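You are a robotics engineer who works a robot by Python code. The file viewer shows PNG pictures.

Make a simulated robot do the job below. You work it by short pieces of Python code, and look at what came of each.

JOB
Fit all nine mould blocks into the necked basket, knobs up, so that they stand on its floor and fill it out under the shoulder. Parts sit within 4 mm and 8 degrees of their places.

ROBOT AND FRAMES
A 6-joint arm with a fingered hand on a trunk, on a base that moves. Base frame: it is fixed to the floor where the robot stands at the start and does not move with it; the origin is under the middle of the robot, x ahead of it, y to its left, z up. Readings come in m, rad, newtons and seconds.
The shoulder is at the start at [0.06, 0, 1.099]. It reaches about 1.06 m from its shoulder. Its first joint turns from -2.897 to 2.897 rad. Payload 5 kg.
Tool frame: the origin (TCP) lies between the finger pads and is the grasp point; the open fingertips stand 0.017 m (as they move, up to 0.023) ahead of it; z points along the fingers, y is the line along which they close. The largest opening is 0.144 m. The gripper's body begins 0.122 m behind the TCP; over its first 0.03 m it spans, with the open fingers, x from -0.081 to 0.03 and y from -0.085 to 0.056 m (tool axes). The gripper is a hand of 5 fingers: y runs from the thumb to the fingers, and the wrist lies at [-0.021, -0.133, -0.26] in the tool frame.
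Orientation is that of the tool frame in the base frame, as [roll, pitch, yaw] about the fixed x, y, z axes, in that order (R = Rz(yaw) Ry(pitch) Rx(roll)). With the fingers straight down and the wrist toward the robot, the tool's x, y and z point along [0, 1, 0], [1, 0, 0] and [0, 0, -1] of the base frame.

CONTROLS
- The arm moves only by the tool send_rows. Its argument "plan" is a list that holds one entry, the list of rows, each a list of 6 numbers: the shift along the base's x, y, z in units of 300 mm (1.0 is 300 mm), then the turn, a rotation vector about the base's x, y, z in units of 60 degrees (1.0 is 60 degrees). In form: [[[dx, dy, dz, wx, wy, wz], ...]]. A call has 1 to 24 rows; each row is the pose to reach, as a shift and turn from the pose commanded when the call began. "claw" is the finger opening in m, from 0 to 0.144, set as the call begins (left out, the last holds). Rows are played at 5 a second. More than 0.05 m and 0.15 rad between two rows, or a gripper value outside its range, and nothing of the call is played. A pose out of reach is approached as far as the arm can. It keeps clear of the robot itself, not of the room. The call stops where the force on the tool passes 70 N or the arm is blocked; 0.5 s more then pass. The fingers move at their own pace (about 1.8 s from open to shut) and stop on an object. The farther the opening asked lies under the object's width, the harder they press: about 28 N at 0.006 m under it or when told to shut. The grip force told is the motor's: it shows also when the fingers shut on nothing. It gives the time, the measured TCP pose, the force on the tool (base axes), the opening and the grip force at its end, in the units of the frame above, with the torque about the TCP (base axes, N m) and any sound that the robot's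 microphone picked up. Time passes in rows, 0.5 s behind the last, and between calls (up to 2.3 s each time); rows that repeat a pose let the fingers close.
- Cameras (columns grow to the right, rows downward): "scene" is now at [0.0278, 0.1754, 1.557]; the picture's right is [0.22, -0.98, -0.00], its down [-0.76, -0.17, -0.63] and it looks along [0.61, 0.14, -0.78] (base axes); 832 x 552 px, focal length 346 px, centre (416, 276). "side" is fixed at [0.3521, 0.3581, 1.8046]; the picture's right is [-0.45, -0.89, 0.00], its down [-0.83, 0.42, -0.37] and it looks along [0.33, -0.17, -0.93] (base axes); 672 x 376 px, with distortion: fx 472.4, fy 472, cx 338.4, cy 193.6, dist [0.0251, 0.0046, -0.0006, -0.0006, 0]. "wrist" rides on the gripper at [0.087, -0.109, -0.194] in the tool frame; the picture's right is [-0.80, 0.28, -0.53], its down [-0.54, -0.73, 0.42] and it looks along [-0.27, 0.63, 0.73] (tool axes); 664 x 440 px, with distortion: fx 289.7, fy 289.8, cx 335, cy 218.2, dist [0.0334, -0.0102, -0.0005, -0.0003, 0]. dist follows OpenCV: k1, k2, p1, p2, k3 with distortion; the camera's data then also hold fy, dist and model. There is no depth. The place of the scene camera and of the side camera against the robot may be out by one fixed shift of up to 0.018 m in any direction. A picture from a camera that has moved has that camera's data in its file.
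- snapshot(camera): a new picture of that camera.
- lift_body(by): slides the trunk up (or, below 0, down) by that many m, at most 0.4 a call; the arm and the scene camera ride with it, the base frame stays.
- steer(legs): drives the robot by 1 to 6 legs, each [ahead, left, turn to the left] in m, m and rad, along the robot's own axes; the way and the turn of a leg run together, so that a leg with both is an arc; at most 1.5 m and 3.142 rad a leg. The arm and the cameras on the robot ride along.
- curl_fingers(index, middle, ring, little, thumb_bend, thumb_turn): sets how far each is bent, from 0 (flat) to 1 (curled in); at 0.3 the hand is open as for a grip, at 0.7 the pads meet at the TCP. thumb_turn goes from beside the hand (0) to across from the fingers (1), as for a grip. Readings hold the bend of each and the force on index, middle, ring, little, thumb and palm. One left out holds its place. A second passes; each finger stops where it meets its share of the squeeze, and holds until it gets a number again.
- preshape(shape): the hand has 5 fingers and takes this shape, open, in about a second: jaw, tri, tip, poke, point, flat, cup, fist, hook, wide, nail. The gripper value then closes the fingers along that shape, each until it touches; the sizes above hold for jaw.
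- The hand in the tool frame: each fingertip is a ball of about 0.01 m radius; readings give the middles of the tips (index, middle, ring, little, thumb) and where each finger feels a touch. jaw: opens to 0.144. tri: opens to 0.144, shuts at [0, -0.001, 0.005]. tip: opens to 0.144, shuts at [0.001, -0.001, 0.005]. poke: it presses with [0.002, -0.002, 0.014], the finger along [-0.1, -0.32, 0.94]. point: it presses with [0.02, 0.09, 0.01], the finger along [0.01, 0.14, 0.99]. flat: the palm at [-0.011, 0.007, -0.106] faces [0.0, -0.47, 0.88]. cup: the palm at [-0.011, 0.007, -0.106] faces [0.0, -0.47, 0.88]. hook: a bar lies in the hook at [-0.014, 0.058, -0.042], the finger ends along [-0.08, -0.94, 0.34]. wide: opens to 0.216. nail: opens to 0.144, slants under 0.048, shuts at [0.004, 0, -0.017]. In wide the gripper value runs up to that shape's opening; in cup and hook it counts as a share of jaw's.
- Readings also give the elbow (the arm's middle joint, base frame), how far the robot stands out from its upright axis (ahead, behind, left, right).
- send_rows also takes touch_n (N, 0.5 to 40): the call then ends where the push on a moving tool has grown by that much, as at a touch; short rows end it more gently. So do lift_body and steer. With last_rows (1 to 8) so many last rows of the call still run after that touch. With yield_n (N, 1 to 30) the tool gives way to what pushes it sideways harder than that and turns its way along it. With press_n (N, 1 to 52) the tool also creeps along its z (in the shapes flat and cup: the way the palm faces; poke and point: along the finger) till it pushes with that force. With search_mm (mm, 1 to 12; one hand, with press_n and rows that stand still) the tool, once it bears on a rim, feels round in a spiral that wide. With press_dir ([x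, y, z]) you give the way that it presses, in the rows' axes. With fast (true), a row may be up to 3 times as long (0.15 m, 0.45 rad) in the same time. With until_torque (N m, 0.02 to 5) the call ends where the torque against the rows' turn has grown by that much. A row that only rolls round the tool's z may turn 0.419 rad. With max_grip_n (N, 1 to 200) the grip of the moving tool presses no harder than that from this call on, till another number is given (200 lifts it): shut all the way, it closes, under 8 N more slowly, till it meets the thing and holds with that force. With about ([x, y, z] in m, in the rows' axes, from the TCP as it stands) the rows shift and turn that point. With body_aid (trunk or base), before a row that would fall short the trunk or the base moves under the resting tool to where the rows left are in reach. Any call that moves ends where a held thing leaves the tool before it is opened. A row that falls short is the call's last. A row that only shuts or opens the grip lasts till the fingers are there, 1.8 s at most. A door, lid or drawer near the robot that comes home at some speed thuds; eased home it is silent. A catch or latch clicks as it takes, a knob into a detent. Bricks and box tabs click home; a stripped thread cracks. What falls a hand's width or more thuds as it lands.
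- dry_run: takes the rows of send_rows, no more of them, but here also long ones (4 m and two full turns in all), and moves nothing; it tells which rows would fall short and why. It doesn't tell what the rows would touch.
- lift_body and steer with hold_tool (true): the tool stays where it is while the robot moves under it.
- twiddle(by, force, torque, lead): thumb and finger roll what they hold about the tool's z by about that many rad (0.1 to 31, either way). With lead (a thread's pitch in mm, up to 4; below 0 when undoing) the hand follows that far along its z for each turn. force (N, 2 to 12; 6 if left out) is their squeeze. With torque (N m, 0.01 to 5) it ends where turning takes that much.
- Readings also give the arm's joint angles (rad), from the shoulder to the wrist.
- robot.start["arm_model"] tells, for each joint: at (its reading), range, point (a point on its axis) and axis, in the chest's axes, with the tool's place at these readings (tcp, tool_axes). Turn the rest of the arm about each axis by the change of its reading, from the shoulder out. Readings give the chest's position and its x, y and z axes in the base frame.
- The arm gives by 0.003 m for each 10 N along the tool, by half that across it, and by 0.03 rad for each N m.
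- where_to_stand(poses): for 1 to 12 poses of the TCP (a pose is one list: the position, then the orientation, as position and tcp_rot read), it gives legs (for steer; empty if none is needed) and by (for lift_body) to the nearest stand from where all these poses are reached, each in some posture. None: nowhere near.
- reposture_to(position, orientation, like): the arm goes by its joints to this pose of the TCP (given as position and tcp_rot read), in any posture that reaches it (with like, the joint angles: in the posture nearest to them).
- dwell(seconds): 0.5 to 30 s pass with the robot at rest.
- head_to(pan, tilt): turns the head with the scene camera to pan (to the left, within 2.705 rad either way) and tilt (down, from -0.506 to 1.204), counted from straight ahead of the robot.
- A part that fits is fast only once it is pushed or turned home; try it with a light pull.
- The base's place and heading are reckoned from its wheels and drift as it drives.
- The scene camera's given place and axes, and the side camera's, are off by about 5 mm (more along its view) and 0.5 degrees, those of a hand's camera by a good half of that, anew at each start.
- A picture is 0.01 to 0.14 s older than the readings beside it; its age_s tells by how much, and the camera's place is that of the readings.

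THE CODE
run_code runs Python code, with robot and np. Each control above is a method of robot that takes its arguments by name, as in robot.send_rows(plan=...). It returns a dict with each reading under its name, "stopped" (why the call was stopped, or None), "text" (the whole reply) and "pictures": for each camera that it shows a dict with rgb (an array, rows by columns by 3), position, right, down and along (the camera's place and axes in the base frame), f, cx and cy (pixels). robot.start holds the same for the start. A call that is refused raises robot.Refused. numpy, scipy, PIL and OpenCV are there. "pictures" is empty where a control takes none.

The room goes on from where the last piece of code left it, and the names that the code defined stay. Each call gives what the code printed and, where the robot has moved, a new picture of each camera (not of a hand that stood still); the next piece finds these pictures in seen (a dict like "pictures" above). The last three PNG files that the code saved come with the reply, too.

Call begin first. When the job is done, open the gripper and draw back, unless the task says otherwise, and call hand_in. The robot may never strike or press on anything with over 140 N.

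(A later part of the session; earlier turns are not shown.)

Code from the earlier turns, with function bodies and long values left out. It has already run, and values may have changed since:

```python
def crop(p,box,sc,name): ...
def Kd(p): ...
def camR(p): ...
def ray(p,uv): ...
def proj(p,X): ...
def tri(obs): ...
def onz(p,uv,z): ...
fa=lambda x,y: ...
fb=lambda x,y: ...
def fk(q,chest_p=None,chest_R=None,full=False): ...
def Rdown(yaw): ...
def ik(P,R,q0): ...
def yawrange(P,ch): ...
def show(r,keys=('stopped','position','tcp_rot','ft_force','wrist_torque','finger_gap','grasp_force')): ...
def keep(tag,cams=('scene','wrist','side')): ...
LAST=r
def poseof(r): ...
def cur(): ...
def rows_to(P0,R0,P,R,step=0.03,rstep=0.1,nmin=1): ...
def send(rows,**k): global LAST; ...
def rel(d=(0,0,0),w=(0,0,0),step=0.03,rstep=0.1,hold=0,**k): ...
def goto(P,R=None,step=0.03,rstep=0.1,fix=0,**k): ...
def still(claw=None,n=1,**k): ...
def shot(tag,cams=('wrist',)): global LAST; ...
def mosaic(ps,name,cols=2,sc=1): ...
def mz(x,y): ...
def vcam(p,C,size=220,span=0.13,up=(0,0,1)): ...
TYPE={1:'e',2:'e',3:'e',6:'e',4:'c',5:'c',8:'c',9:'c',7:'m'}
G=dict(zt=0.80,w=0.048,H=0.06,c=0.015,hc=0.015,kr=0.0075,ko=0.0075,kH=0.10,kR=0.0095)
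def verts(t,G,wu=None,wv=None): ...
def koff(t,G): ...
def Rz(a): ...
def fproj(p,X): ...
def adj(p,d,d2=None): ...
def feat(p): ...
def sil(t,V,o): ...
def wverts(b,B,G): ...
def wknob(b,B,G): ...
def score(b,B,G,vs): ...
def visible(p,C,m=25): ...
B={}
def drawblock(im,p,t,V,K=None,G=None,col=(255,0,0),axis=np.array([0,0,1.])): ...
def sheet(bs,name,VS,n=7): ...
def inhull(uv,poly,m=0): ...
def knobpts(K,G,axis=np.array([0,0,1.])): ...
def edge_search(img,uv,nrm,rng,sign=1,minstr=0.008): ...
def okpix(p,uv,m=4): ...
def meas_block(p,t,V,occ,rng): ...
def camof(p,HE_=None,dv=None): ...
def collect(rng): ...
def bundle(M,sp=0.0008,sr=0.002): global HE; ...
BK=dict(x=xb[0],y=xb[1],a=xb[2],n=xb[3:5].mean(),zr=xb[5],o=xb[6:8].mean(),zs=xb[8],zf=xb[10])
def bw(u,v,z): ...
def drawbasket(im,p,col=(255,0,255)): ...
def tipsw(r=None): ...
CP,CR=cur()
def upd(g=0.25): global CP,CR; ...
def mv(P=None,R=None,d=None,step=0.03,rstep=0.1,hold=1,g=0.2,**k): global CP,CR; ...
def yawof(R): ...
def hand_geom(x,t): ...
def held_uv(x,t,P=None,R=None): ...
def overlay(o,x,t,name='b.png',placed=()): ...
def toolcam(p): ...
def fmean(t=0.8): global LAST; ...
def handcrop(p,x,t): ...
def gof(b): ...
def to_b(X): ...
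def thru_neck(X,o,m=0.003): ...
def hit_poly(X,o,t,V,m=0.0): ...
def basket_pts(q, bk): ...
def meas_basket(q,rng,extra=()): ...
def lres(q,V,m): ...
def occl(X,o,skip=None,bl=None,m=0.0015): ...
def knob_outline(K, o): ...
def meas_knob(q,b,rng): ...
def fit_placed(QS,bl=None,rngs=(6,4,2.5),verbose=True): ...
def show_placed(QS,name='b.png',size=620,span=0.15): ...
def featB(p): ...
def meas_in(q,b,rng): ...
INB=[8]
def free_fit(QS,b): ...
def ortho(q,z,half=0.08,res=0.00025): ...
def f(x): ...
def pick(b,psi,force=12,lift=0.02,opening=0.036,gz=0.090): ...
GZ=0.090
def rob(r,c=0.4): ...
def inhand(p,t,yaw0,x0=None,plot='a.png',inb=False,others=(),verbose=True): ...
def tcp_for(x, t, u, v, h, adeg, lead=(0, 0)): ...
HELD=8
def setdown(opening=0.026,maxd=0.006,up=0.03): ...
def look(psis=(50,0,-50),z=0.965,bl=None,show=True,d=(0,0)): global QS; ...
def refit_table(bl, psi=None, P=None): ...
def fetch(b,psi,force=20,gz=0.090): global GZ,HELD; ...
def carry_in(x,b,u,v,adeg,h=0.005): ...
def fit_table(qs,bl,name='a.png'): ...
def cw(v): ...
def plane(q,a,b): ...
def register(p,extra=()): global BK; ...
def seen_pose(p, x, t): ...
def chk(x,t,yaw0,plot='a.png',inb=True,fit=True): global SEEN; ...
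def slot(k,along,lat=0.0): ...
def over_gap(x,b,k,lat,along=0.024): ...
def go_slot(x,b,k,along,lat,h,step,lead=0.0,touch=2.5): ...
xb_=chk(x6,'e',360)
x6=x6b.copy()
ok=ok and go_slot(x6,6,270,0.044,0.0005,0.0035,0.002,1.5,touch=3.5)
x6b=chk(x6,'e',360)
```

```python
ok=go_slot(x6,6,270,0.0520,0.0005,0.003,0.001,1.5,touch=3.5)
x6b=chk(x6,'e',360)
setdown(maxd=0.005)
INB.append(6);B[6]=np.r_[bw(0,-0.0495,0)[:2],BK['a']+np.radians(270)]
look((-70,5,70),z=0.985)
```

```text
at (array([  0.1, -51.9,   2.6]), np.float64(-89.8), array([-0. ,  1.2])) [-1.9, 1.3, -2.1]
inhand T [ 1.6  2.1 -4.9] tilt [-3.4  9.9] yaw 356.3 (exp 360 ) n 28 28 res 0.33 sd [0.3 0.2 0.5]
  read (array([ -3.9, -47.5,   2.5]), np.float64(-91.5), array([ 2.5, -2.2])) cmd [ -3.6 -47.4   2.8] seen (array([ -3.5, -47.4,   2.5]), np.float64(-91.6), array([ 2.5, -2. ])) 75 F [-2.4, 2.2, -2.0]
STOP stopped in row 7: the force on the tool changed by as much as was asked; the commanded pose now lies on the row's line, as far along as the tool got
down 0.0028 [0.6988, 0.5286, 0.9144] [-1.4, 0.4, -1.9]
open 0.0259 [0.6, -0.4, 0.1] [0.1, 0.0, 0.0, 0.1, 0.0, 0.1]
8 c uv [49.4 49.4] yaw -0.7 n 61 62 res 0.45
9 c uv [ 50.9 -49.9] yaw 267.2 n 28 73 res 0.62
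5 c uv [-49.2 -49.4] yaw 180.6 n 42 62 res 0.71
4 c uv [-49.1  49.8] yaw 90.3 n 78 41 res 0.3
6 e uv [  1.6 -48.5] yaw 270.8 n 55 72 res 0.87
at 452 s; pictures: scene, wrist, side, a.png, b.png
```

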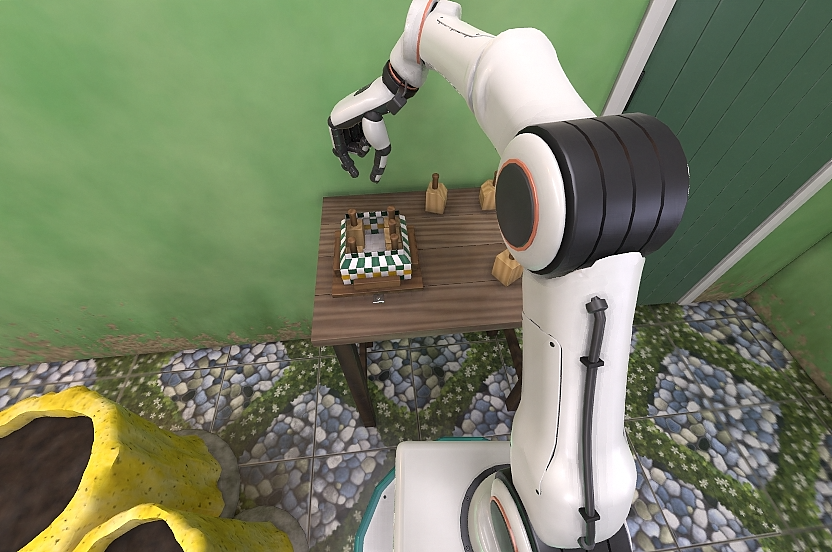

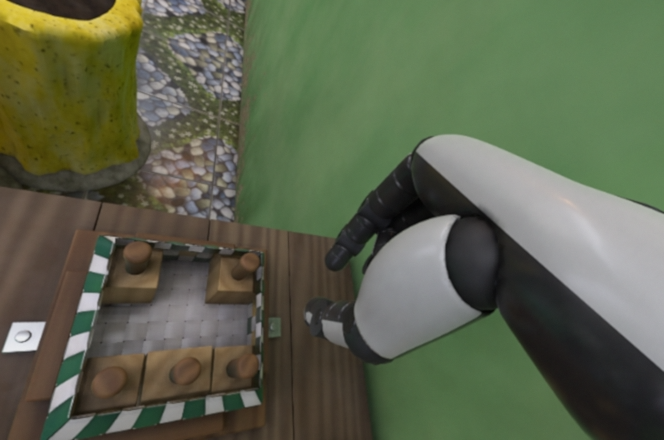

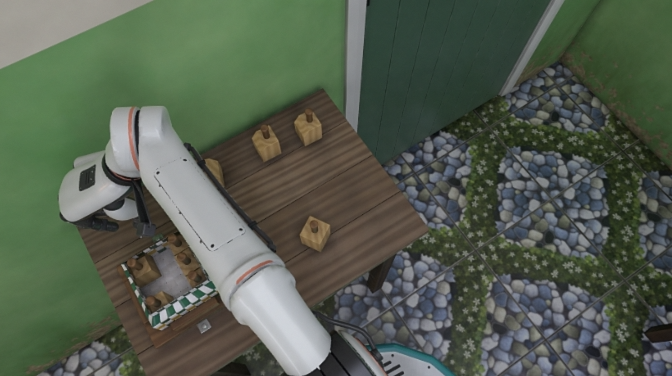

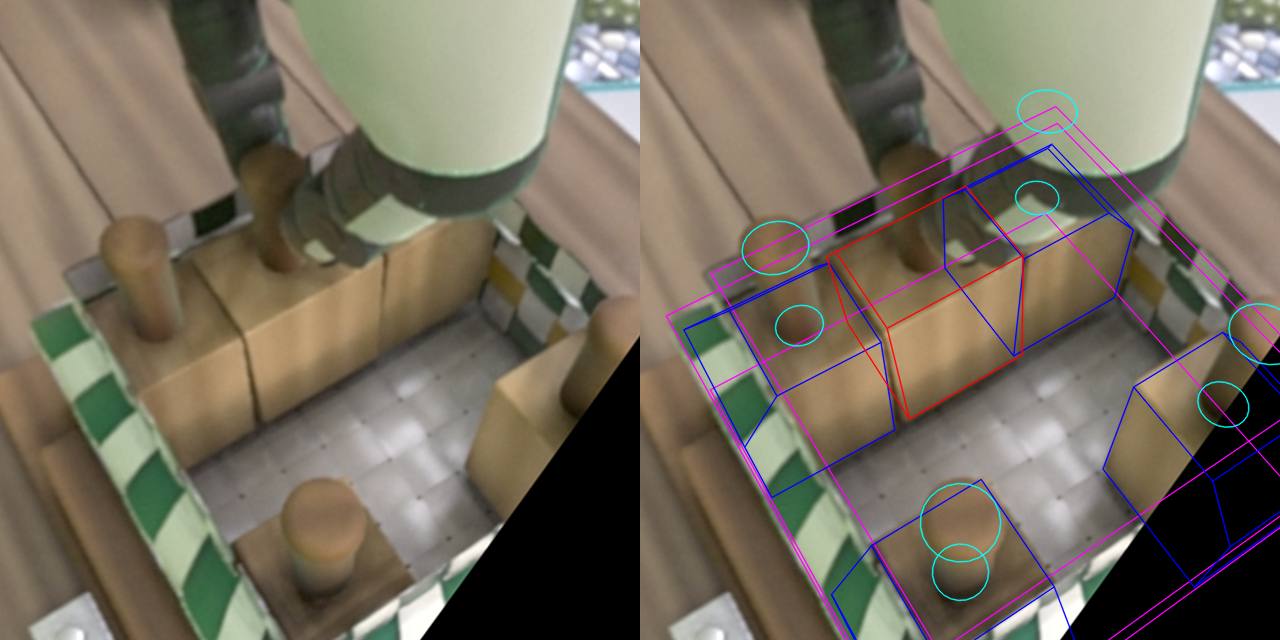

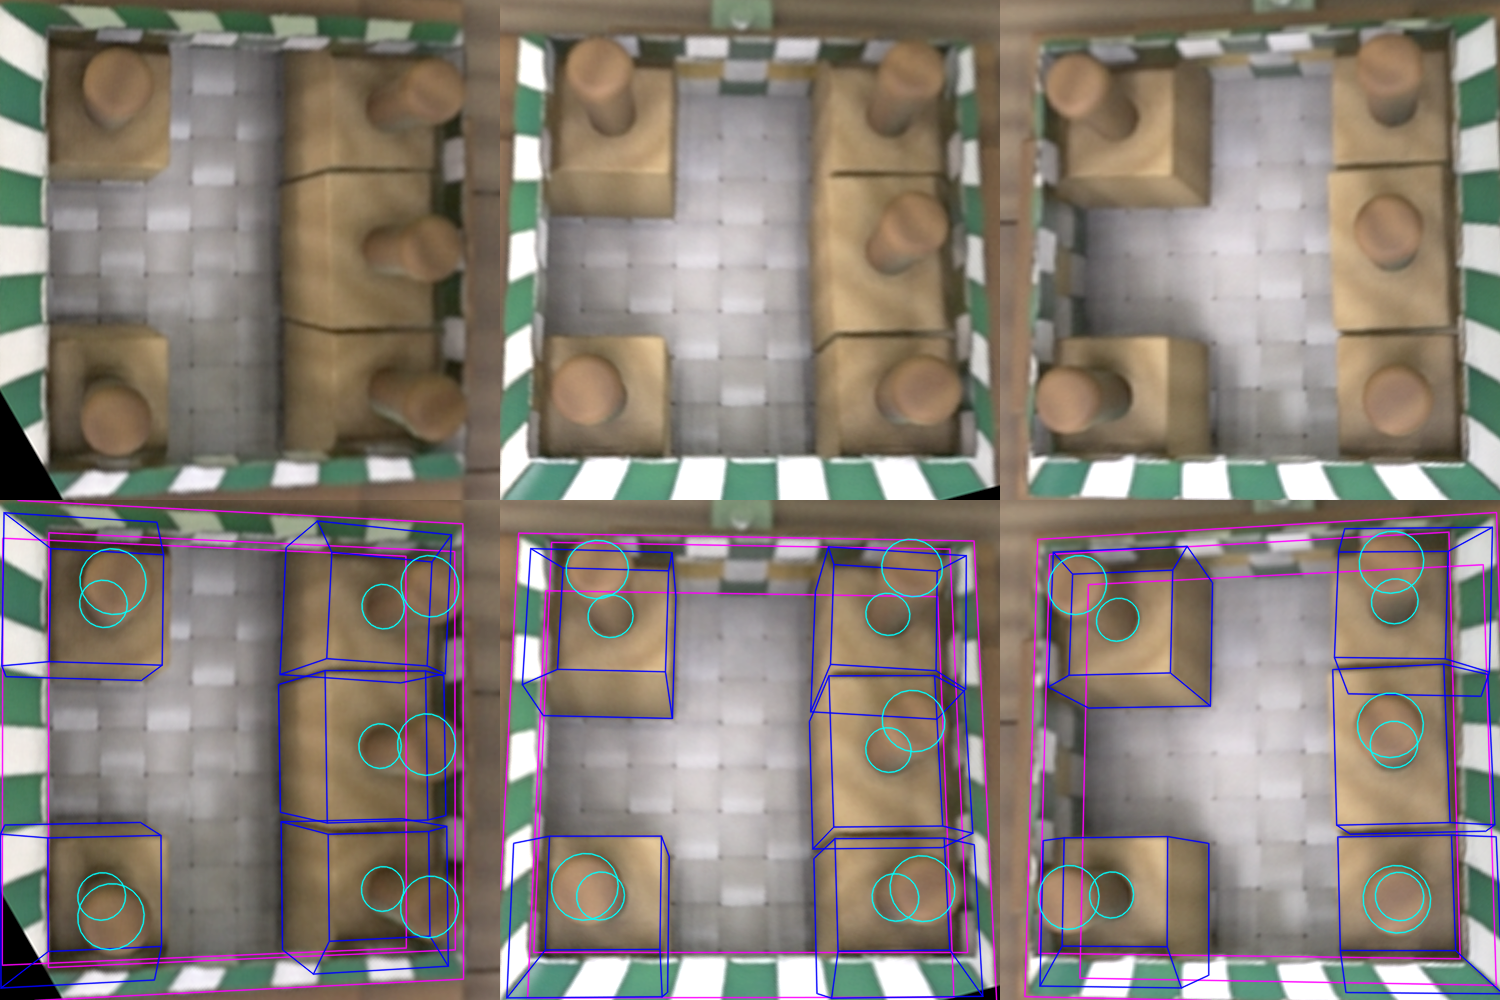

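```python
def from_wall(b,dest,psi=-45):
    K=wknob(b,B,G)
    if CP[2]<0.955: mv((CP[0],CP[1],0.97))
    mv((0.79,K[1],0.97),psi,claw=0.034)
    r=mv((K[0],K[1],0.965),psi,step=0.01,touch_n=4)
    if r['stopped']: raise RuntimeError('touch')
    global HELD,GZ
    HELD=b;GZ=0.090
    r=pick(b,psi,force=20,lift=0.02,opening=0.034)
    if r['stopped']: raise RuntimeError('touch')
    a=B[b][2]
    mv((dest[0],CP[1],CP[2]),step=0.015);mv((dest[0],dest[1],CP[2]),step=0.015)
    x=inhand(shot('hand')['wrist'],TYPE[b],np.degrees(a)-psi,plot=None)
    Rb,cb=hand_geom(x,TYPE[b]);Q=Rz(a)@Rb.T
    mv(np.r_[dest,G['zt']+0.004]-Q@cb,Q@Rdown(0),step=0.004,rstep=0.03,touch_n=3)
    setdown(0.034,0.006,0.06)
    B[b]=np.r_[dest,a]
def relook(b,psi):
    qs=[];K=wknob(b,B,G)
    for ps in((psi-45)/2,psi):
        mv(np.r_[K[:2],0.97]+Rz(np.radians(ps))@[0.02,-0.035,0],ps);qs.append(camof(shot('tab')['wrist'],None,np.zeros(6)))
    fit_table(qs,[b],'b.png')
from_wall(1,(0.765,0.39));relook(1,76)
```

```text
grip [0.8879, 0.4279, 0.9046] 0.0109 19.3 [0.0012 0.0145 0.0059] [ 0.0007 -0.0165  0.004 ] [0.3, 0.4, -0.1]
lifted 0.011 19.9 [0.0012 0.0145 0.0059] [ 0.0007 -0.0165  0.004 ] [-0.7, -0.6, -0.8]
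inhand T [-0.1  0.5 -5. ] tilt [ 1.4 -3.2] yaw 299.5 (exp 301.0 ) n 53 23 res 0.12 sd [0.1 0.1 0.3]
STOP stopped in row 9: the force on the tool changed by as much as was asked; the commanded pose now lies on the row's line, as far along as the tool got
down 0.0038 [0.7666, 0.3955, 0.9029] [-0.9, 0.1, 0.4]
open 0.0342 [-0.4, -0.2, -1.2] [0.0, 0.1, 0.1, 0.1, 0.0, 0.0]
table 1 [0.7658 0.389 ] 255.8
at 488 s; pictures: scene, wrist, side, b.png
```

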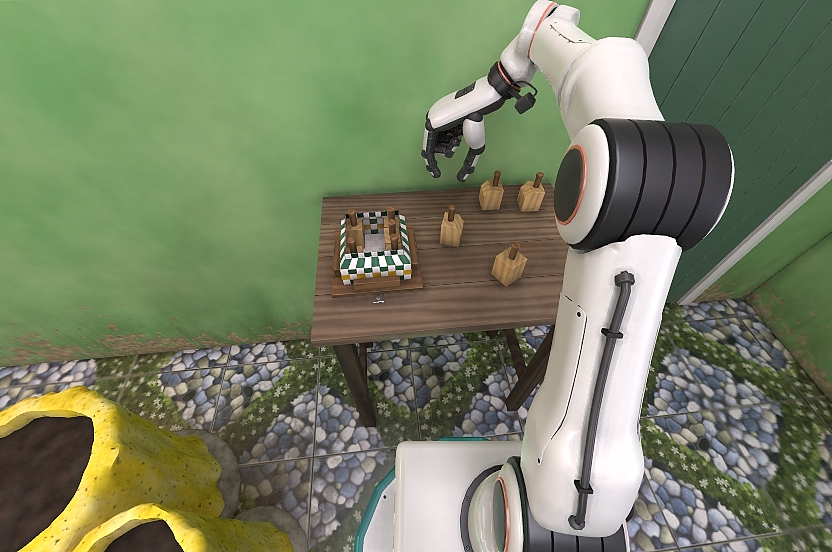

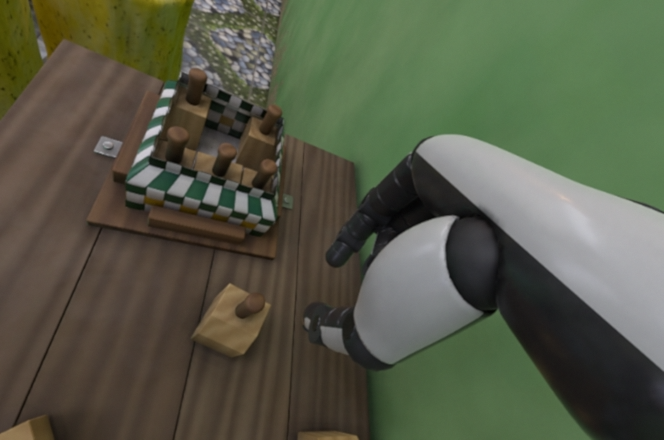

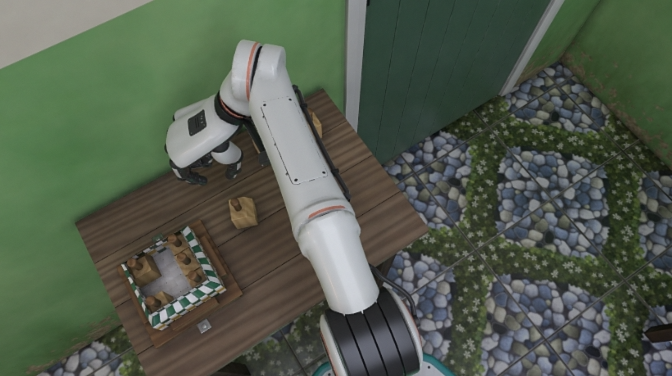

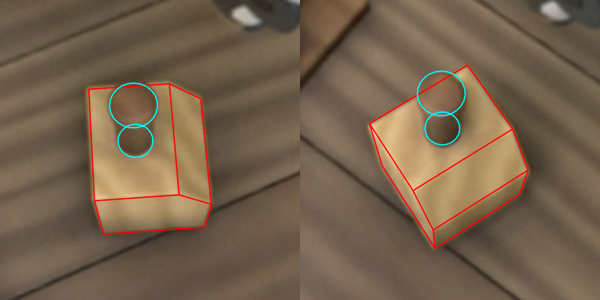

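```python
x1=fetch(1,np.degrees(B[1][2])-180)
x1=over_gap(x1,1,180,-0.0003,along=0.018)
```

```text
grip [0.7684, 0.3948, 0.9033] 0.0118 19.5 [0.0011 0.0127 0.0063] [ 0.0005 -0.019   0.004 ] [0.4, 0.0, 1.0]
lifted 0.0117 20.5 [0.0011 0.0127 0.0063] [ 0.0005 -0.019   0.004 ] [-0.3, -0.7, -1.0]
inhand T [-0.6  0.4 -4.8] tilt [-0.  -3.4] yaw 181.3 (exp 180.0 ) n 67 28 res 0.15 sd [0.1 0.1 0.3]
inhand T [-0.2  1.  -5.1] tilt [-0.1 -3.2] yaw 174.6 (exp 181.3 ) n 41 27 res 0.14 sd [0.1 0.2 0.3]
  read (array([-17.4,   3.7, 121.7]), np.float64(173.3), array([0.1, 0.1])) cmd [-17.7   2.  120.2] seen (array([-17.2,   3.1, 120.5]), np.float64(173.2), array([-0. ,  0.1])) 12 F [0.5, 0.2, -0.8]
inhand T [-0.2  0.5 -4.8] tilt [-0.6 -3.9] yaw 177.5 (exp 181.3 ) n 45 27 res 0.18 sd [0.1 0.2 0.3]
  read (array([-17. ,  -2.2,  68.6]), np.float64(-177.1), array([-0.7,  0.3])) cmd [-16.8  -1.3  67.6] seen (array([-17.4,  -2.5,  68. ]), np.float64(-177.1), array([-0.6,  0.4])) 55 F [-0.2, 0.7, -1.0]
at 506 s; pictures: scene, wrist, side, c.png, a.png
```

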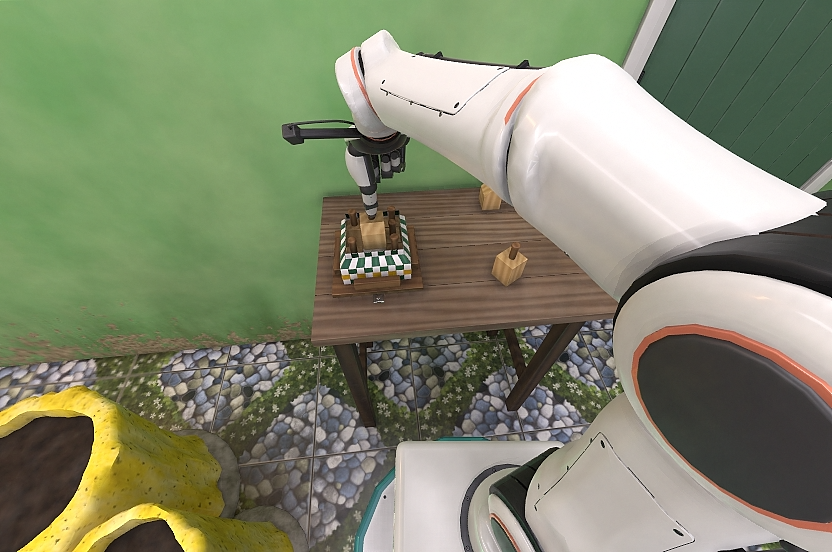

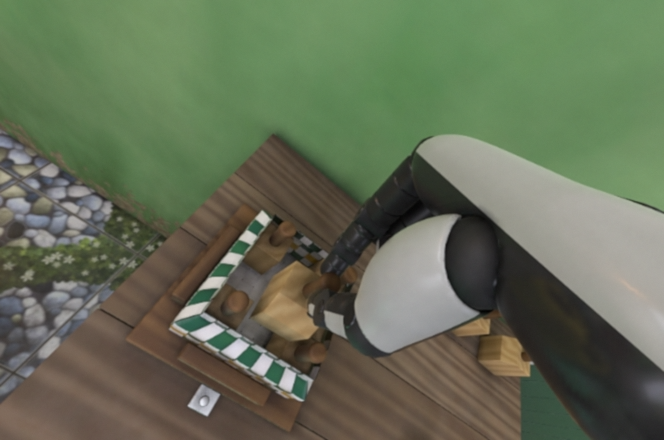

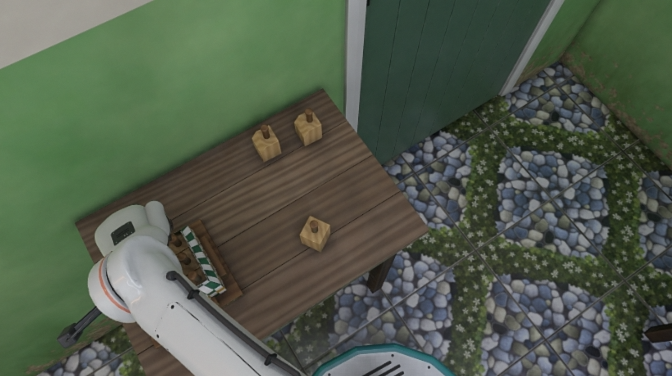

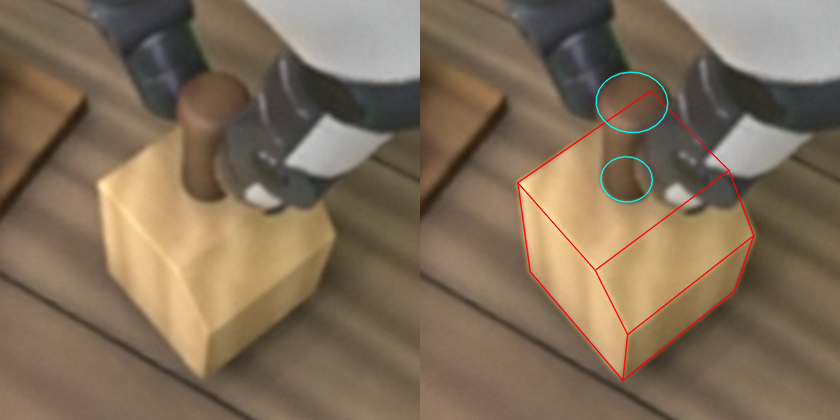

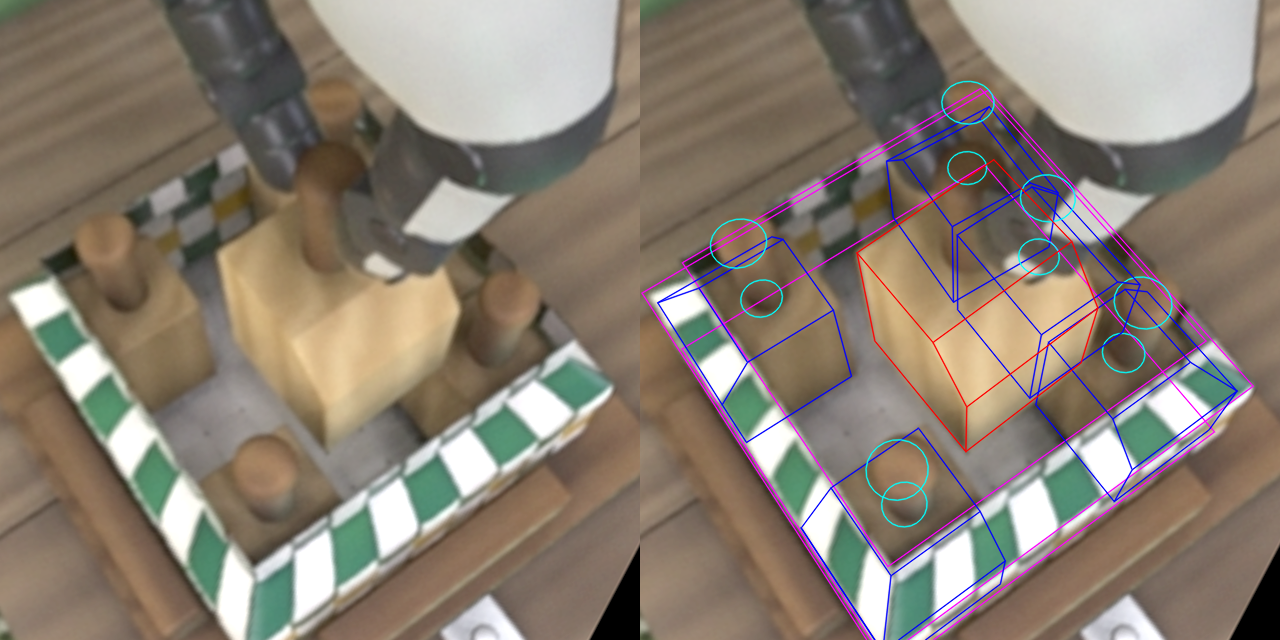

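```python
def align(x,b,k,along,lat,h=0.066,n=4):
    global CP,CR
    t=TYPE[b];u,v=slot(k,along,lat)
    for i in range(n):
        P,R=tcp_for(x,t,u,v,h,k);mv(P,R,step=0.002,rstep=0.02,touch_n=3,g=0.3)
        x=chk(x,t,np.degrees(x[5]),'a.png')
        CP=CP+0.4*(SEEN[0]-CP)*[1,1,0]
        c,yw,tl=held_uv(x,t,CP,CR);e=Rz(-np.radians(k))@np.r_[c[:2]-[u*1000,v*1000],0];ey=(yw-k+180)%360-180
        print('   err',e[:2].round(1),round(ey,1),tl)
        if abs(e[1])<0.8 and abs(ey)<1.2 and abs(e[0])<(3 if t!='m' else 0.8): break
    return x
x1=align(x1,1,180,0.018,-0.0005)
ok=go_slot(x1,1,180,0.018,-0.0005,0.052,0.0015) and go_slot(x1,1,180,0.018,-0.0005,0.005,0.003,touch=3)
xb_=chk(x1,'e',180)
```

```text
inhand T [-0.3  0.5 -4.8] tilt [-0.6 -4.1] yaw 178.1 (exp 177.5 ) n 44 27 res 0.19 sd [0.1 0.2 0.4]
  read (array([-17.5,  -0.8,  67.8]), np.float64(-179.3), array([-0.4,  0.4])) cmd [-17.7   0.1  66.5] seen (array([-18.2,  -0.5,  66.3]), np.float64(-179.3), array([-0.4,  0.3])) 13 F [-0.5, -0.2, -1.1]
   err [-0.   0.5] 0.6 [-0.2  0.1]
  at (array([-16.6,   0.4,  51.4]), np.float64(179.9), array([-0.1,  0.2])) [0.3, -0.3, -1.7]
  at (array([-17.5,   0.4,   3.2]), np.float64(179.9), array([-0.1,  0.2])) [-0.2, 0.7, -0.1]
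inhand T [-0.4  0.4 -5. ] tilt [-0.6 -4. ] yaw 176.8 (exp 180 ) n 22 26 res 0.17 sd [0.3 0.4 1. ]
  read (array([-18.4,   0.2,   4.2]), np.float64(178.6), array([-0.1,  0.3])) cmd [-18.1   0.4   4.5] seen (array([-18.4,   1.5,   3.1]), np.float64(178.7), array([-0.1,  0.2])) 15 F [0.7, 0.5, -2.0]
at 515 s; pictures: scene, wrist, side, a.png
```

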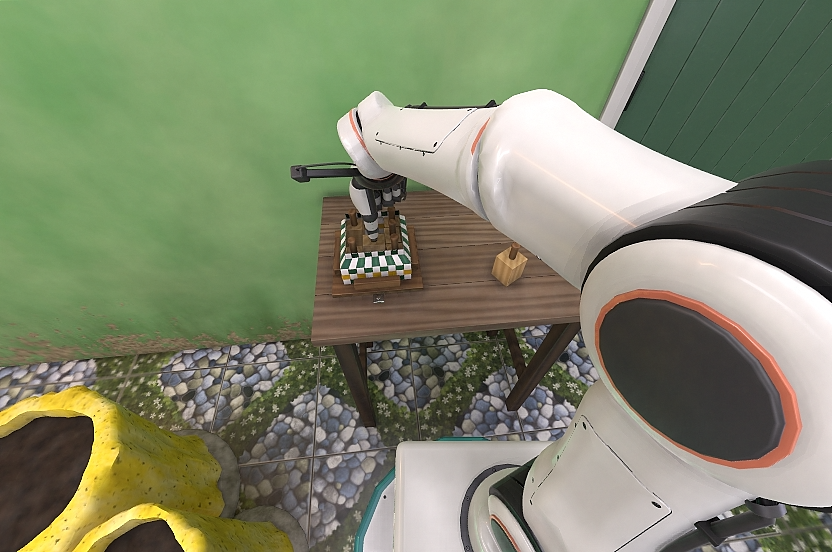

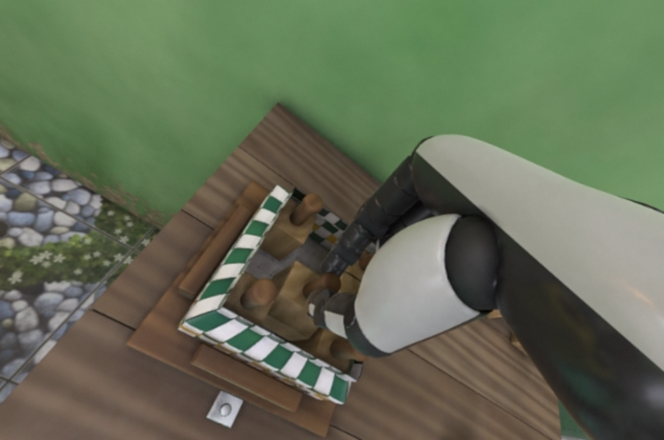

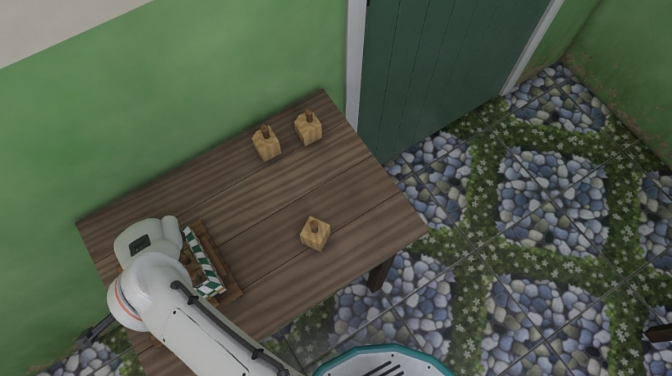

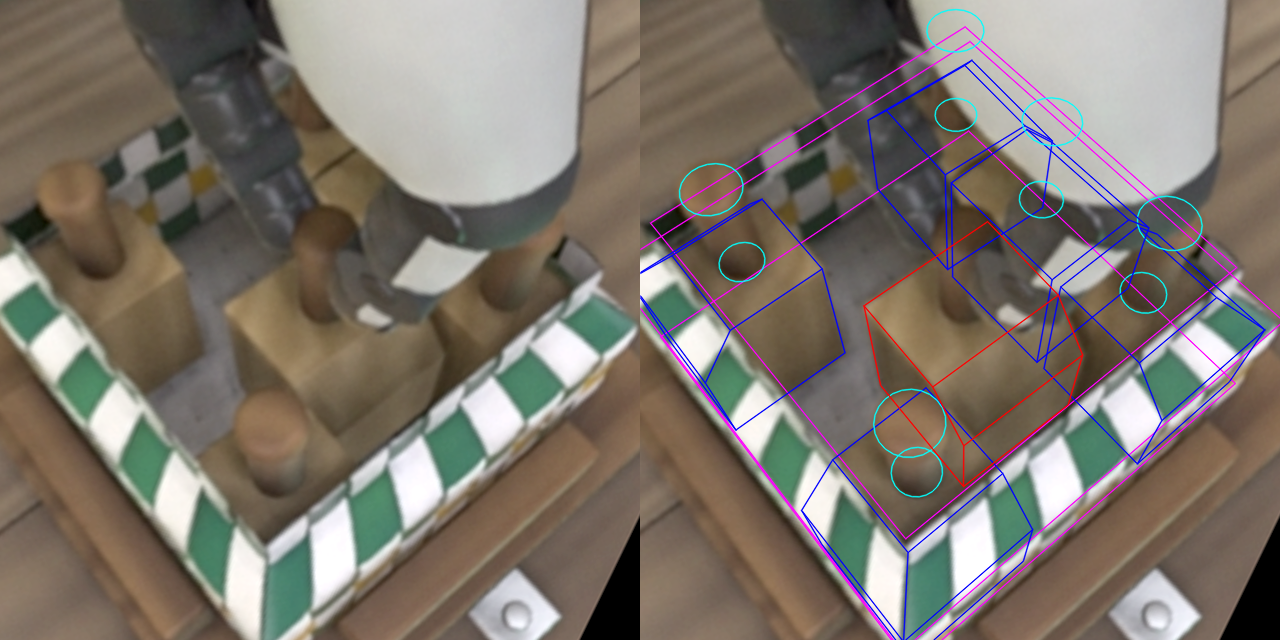

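```python
x1[5]=np.radians(177.3)
ok=go_slot(x1,1,180,0.044,-0.0002,0.0035,0.002,1.0,touch=3.5)
xb_=chk(x1,'e',180,None)
ok=ok and go_slot(x1,1,180,0.0512,-0.0002,0.003,0.001,1.0,touch=3.5)
xb_=chk(x1,'e',180,fit=False);print(LAST['finger forces'],LAST.get('touch'))
if ok:
    setdown(maxd=0.005)
    INB.append(1);B[1]=np.r_[bw(-0.0495,0,0)[:2],BK['a']+np.radians(180)]
    look((70,5,-70),z=0.985)
```

```text
at (array([-43.8,  -0.2,   3.4]), np.float64(-180.0), array([ 1.1, -0.3])) [0.1, 0.4, -1.3]
inhand T [-0.5  0.4 -4.9] tilt [-1.4 -4. ] yaw 176.3 (exp 180 ) n 10 24 res 0.14 sd [0.6 0.4 1.1]
  read (array([-44.6,  -1.5,   3. ]), np.float64(179.0), array([1.3, 0.5])) cmd [-44.2  -1.1   3.4] seen (array([-44.8,  -0.5,   2.6]), np.float64(179.2), array([1.3, 0.6])) 10 F [-0.8, -0.1, -1.2]
  at (array([-51.2,   1.6,   2.6]), np.float64(-180.0), array([ 1.1, -0.3])) [1.3, -0.7, -0.6]
  read (array([-51.2,   1.6,   2.6]), np.float64(-180.0), array([ 1.1, -0.3])) cmd [-51.2   0.5   2.9] seen (array([-51.2,   1.4,   2.3]), np.float64(-179.9), array([ 1.1, -0.3])) 11 F [0.6, -0.2, 0.0]
[18.6, 0.1, 0.0, 0.0, 17.6, 0.1] [[0.0013, 0.0071, 0.005], None, None, None, [0.001, -0.0099, 0.0045]]
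STOP stopped in row 5: the force on the tool changed by as much as was asked; the commanded pose now lies on the row's line, as far along as the tool got
down 0.0008 [0.6552, 0.5679, 0.9165] [1.6, 0.1, 0.5]
open 0.0279 [0.1, 0.2, 0.5] [0.1, 0.0, 0.1, 0.0, 0.0, 0.0]
8 c uv [49.4 49.5] yaw -0.6 n 61 66 res 0.53
9 c uv [ 50.8 -50.1] yaw 266.1 n 26 74 res 0.59
5 c uv [-49.4 -51.6] yaw 180.6 n 0 61 res 0.54
4 c uv [-49.1  50.8] yaw 90.2 n 37 46 res 0.31
6 e uv [  1.3 -48.3] yaw 269.0 n 48 74 res 0.66
1 e uv [-48.7   0.3] yaw 179.9 n 54 52 res 0.22
at 538 s; pictures: scene, wrist, side, a.png, b.png
```

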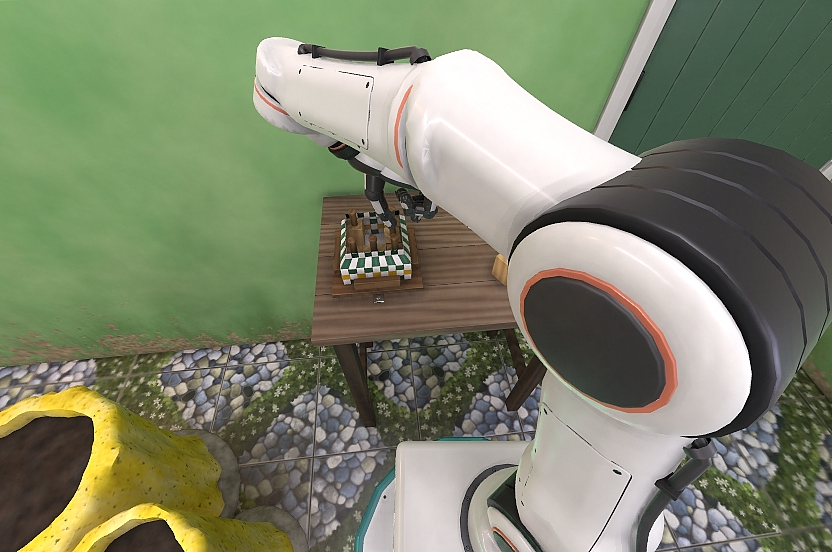

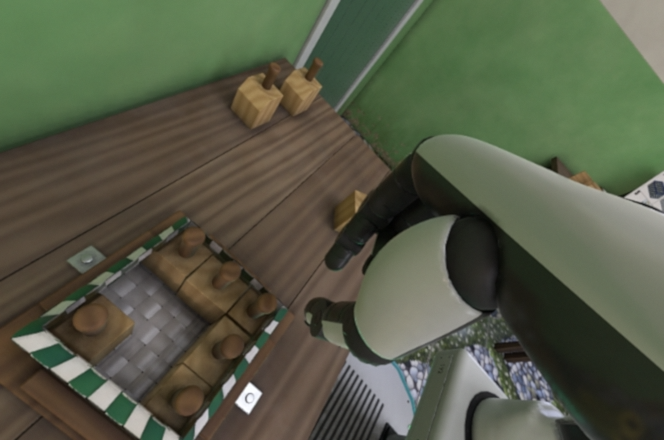

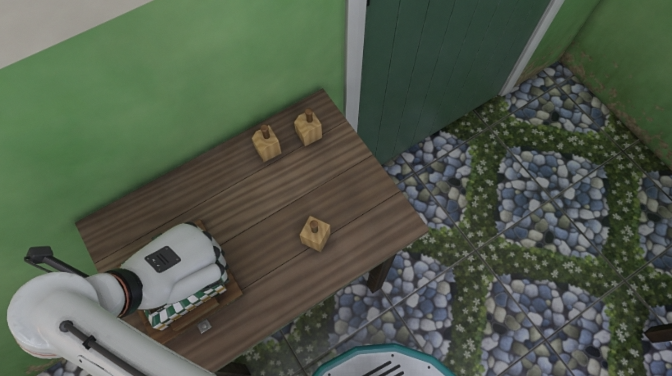

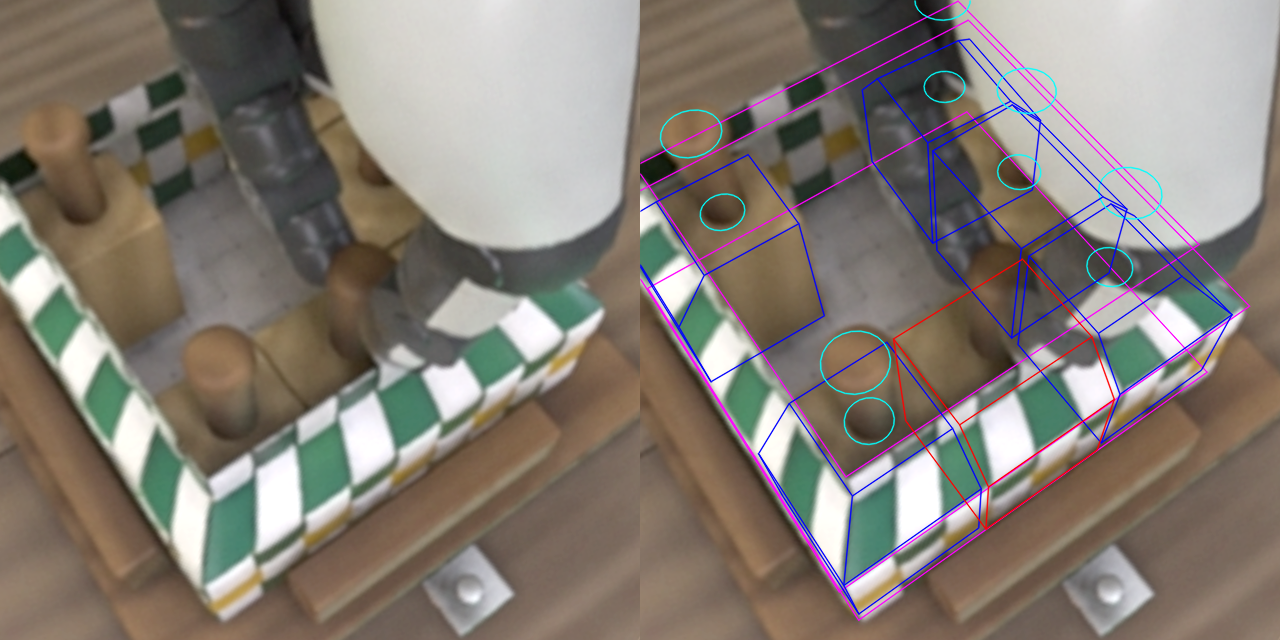

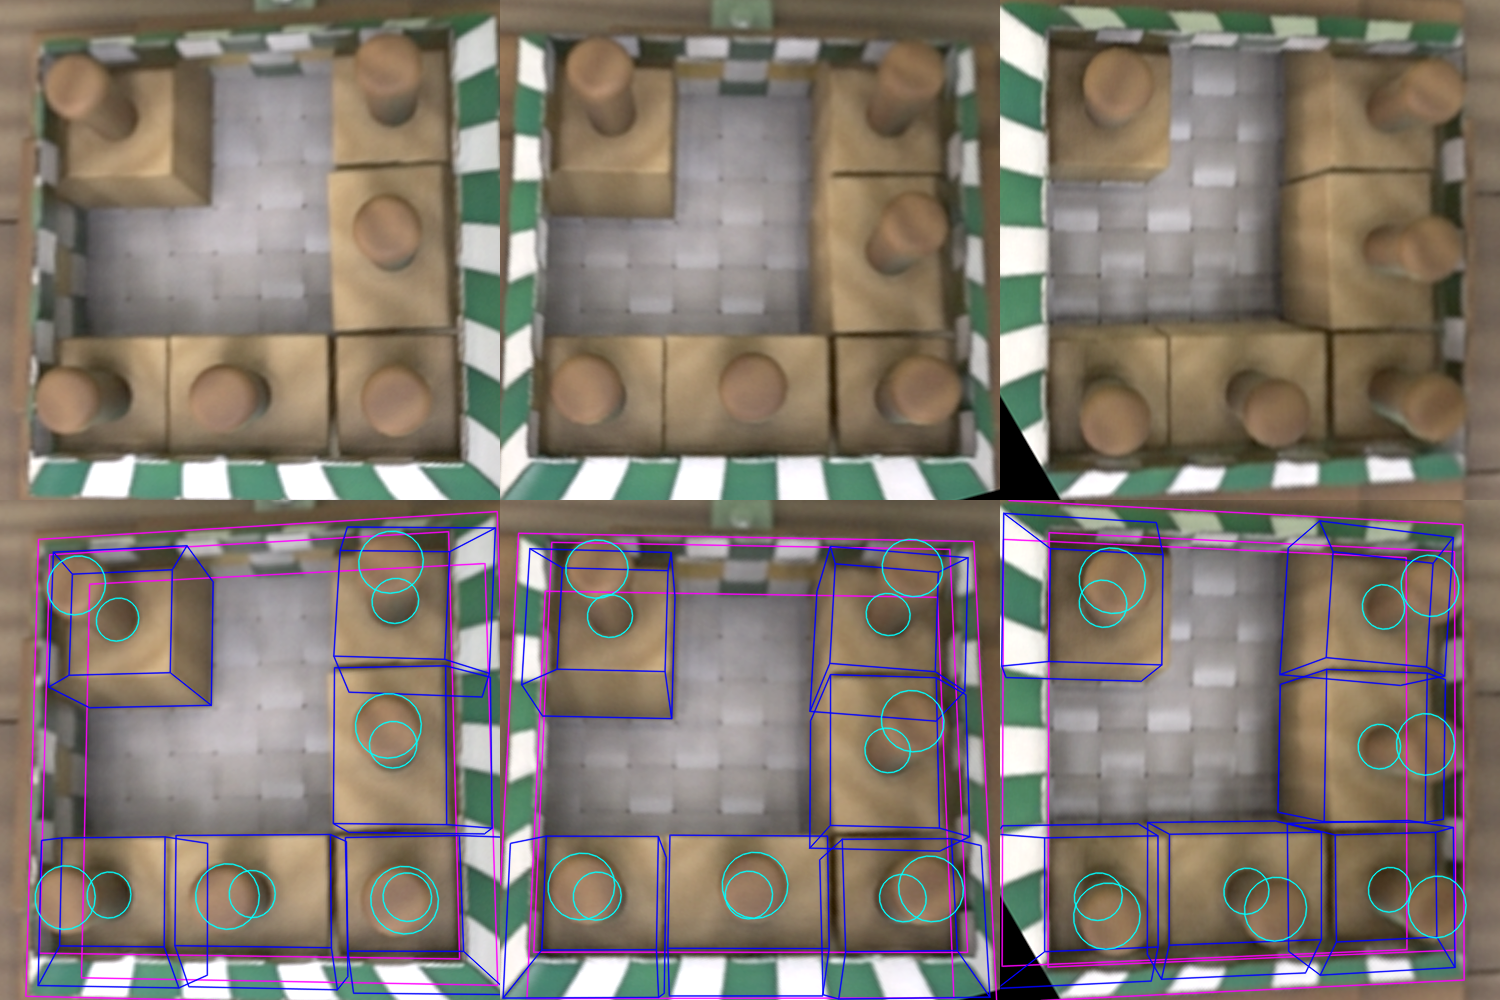

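```python
def nominal():
    for b,(u,v,k) in {8:(49.2,49.2,0),9:(49.3,-48.8,270),5:(-48.9,-49.4,180),4:(-49,49.6,90),6:(0.5,-48.3,270),1:(-48.7,0.3,180)}.items(): B[b]=np.r_[bw(u/1000,v/1000,0)[:2],BK['a']+np.radians(k)]
nominal()
from_wall(2,(0.765,0.34));relook(2,90)
```

```text
grip [0.9007, 0.2696, 0.9022] 0.0116 20.1 [0.0021 0.0145 0.0062] [-0.0001 -0.0169  0.0041] [0.8, -0.1, -0.3]
lifted 0.0116 20.4 [0.0021 0.0145 0.0062] [-0.0001 -0.0169  0.0041] [0.2, 0.5, -0.3]
inhand T [-0.3  0.2 -4.1] tilt [-0.7 -0.4] yaw 138.7 (exp 138.2 ) n 66 26 res 0.17 sd [0.2 0.2 0.3]
STOP stopped in row 10: the force on the tool changed by as much as was asked; the commanded pose now lies on the row's line, as far along as the tool got
down 0.0043 [0.7659, 0.3335, 0.9014] [-0.7, -0.4, -0.4]
open 0.0327 [-0.3, 0.0, 0.5] [0.0, 0.0, 0.1, 0.0, 0.0, 0.0]
table 2 [0.7657 0.3395] 91.5
at 574 s; pictures: scene, wrist, side, b.png
```

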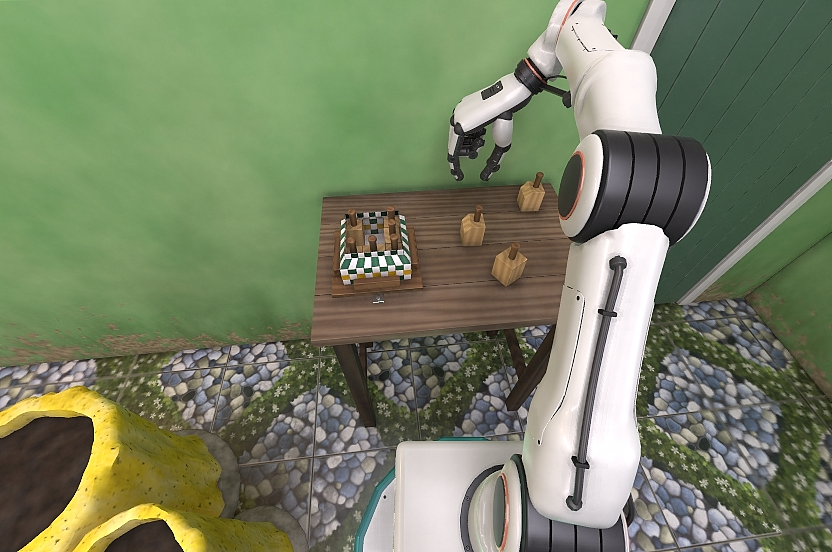

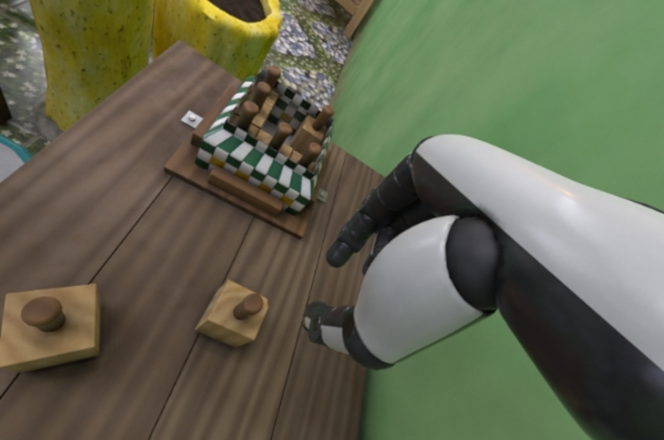

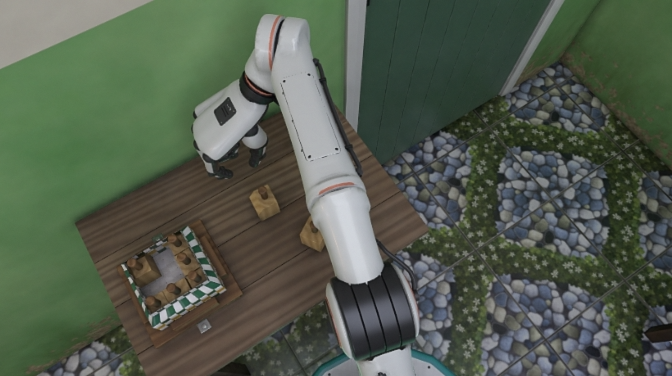

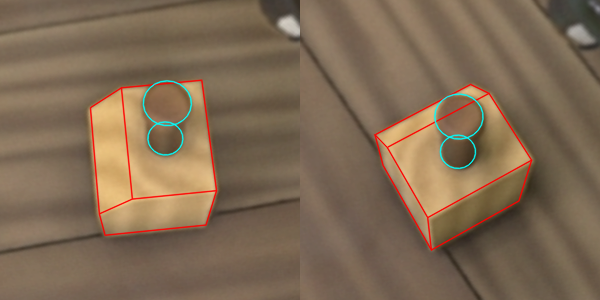

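```python
x2=fetch(2,np.degrees(B[2][2]))
x2=over_gap(x2,2,90,-0.0003,along=0.024)
x2=align(x2,2,90,0.024,-0.0003)
```

```text
grip [0.7671, 0.3342, 0.9028] 0.014 20.4 [0.0026 0.0156 0.0049] [ 0.0012 -0.0158  0.0042] [0.3, -0.5, 0.3]
lifted 0.0139 20.6 [0.0026 0.0156 0.0049] [ 0.0012 -0.0158  0.0042] [0.6, 0.0, -0.6]
inhand T [ 1.9  1.2 -4. ] tilt [ 0.1 -1.8] yaw -1.1 (exp 0.0 ) n 60 26 res 0.22 sd [0.1 0.2 0.3]
inhand T [ 2.   1.5 -4. ] tilt [ 0.3 -2.5] yaw -4.7 (exp -1.1 ) n 43 25 res 0.23 sd [0.1 0.2 0.3]
  read (array([  0.5,  25.3, 120.5]), np.float64(86.3), array([ 0.2, -0.6])) cmd [  0.1  25.  120. ] seen (array([ -0.5,  24.9, 122. ]), np.float64(86.4), array([ 0.3, -0.8])) 26 F [-0.7, -0.5, -0.4]
inhand T [ 2.1  1.3 -3.6] tilt [-0.3 -2.3] yaw -4.6 (exp -1.1 ) n 55 27 res 0.22 sd [0.1 0.1 0.3]
  read (array([ 1.3, 24.1, 67.1]), np.float64(90.3), array([-0.6,  0.2])) cmd [ 1.3 24.  67.3] seen (array([ 0.8, 24.7, 67.3]), np.float64(90.3), array([-0.5,  0.1])) 9 F [0.0, 0.4, -1.7]
inhand T [ 2.1  1.4 -3.6] tilt [-0.7 -2.3] yaw -4.2 (exp -4.6 ) n 53 28 res 0.29 sd [0.1 0.1 0.3]
  read (array([ 1.7, 23.6, 66.4]), np.float64(90.6), array([-0.4,  0.1])) cmd [ 1.2 23.9 66.1] seen (array([ 1.7, 23.6, 65.5]), np.float64(90.6), array([-0.4,  0. ])) 57 F [-0.3, -0.7, -1.3]
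   err [-0.2 -1.2] 0.4 [-0.5 -0. ]
inhand T [ 1.9  0.8 -3.4] tilt [-1.5 -2.4] yaw -4.4 (exp -4.2 ) n 52 24 res 0.24 sd [0.1 0.1 0.3]
  read (array([ 1. , 23.4, 66.1]), np.float64(89.8), array([-0.7, -0.1])) cmd [ 1.7 23.8 66.2] seen (array([ 1.7, 23.6, 66.6]), np.float64(90.0), array([-0.7, -0. ])) 56 F [-0.6, -0.7, -1.8]
   err [-0.2 -1.5] -0.1 [-0.7 -0.1]
inhand T [ 1.9  0.8 -3.5] tilt [-4.6 -2.1] yaw -6.7 (exp -4.4 ) n 37 22 res 0.31 sd [0.2 0.1 0.4]
  read (array([ 6.4, 24.6, 66. ]), np.float64(87.7), array([-3.2,  0.1])) cmd [ 5.7 24.1 66. ] seen (array([ 5.8, 24.2, 65.6]), np.float64(87.7), array([-3.3, -0. ])) 62 F [0.8, 0.9, -0.4]
   err [ 0.1 -5.3] -2.3 [-3.1  0.1]
inhand T [ 1.8  0.6 -3.4] tilt [-7.  -2.4] yaw -6.0 (exp -6.7 ) n 40 21 res 0.29 sd [0.1 0.1 0.3]
  read (array([ 4.8, 24.7, 66.7]), np.float64(90.6), array([-2.3, -0.8])) cmd [ 4.3 24.8 66.3] seen (array([ 2.9, 24.3, 67. ]), np.float64(90.5), array([-2.2, -0.7])) 77 F [-0.1, -0.3, -0.3]
   err [ 0.6 -3.5] 0.8 [-2.3 -0.6]
at 598 s; pictures: scene, wrist, side, c.png, a.png
```

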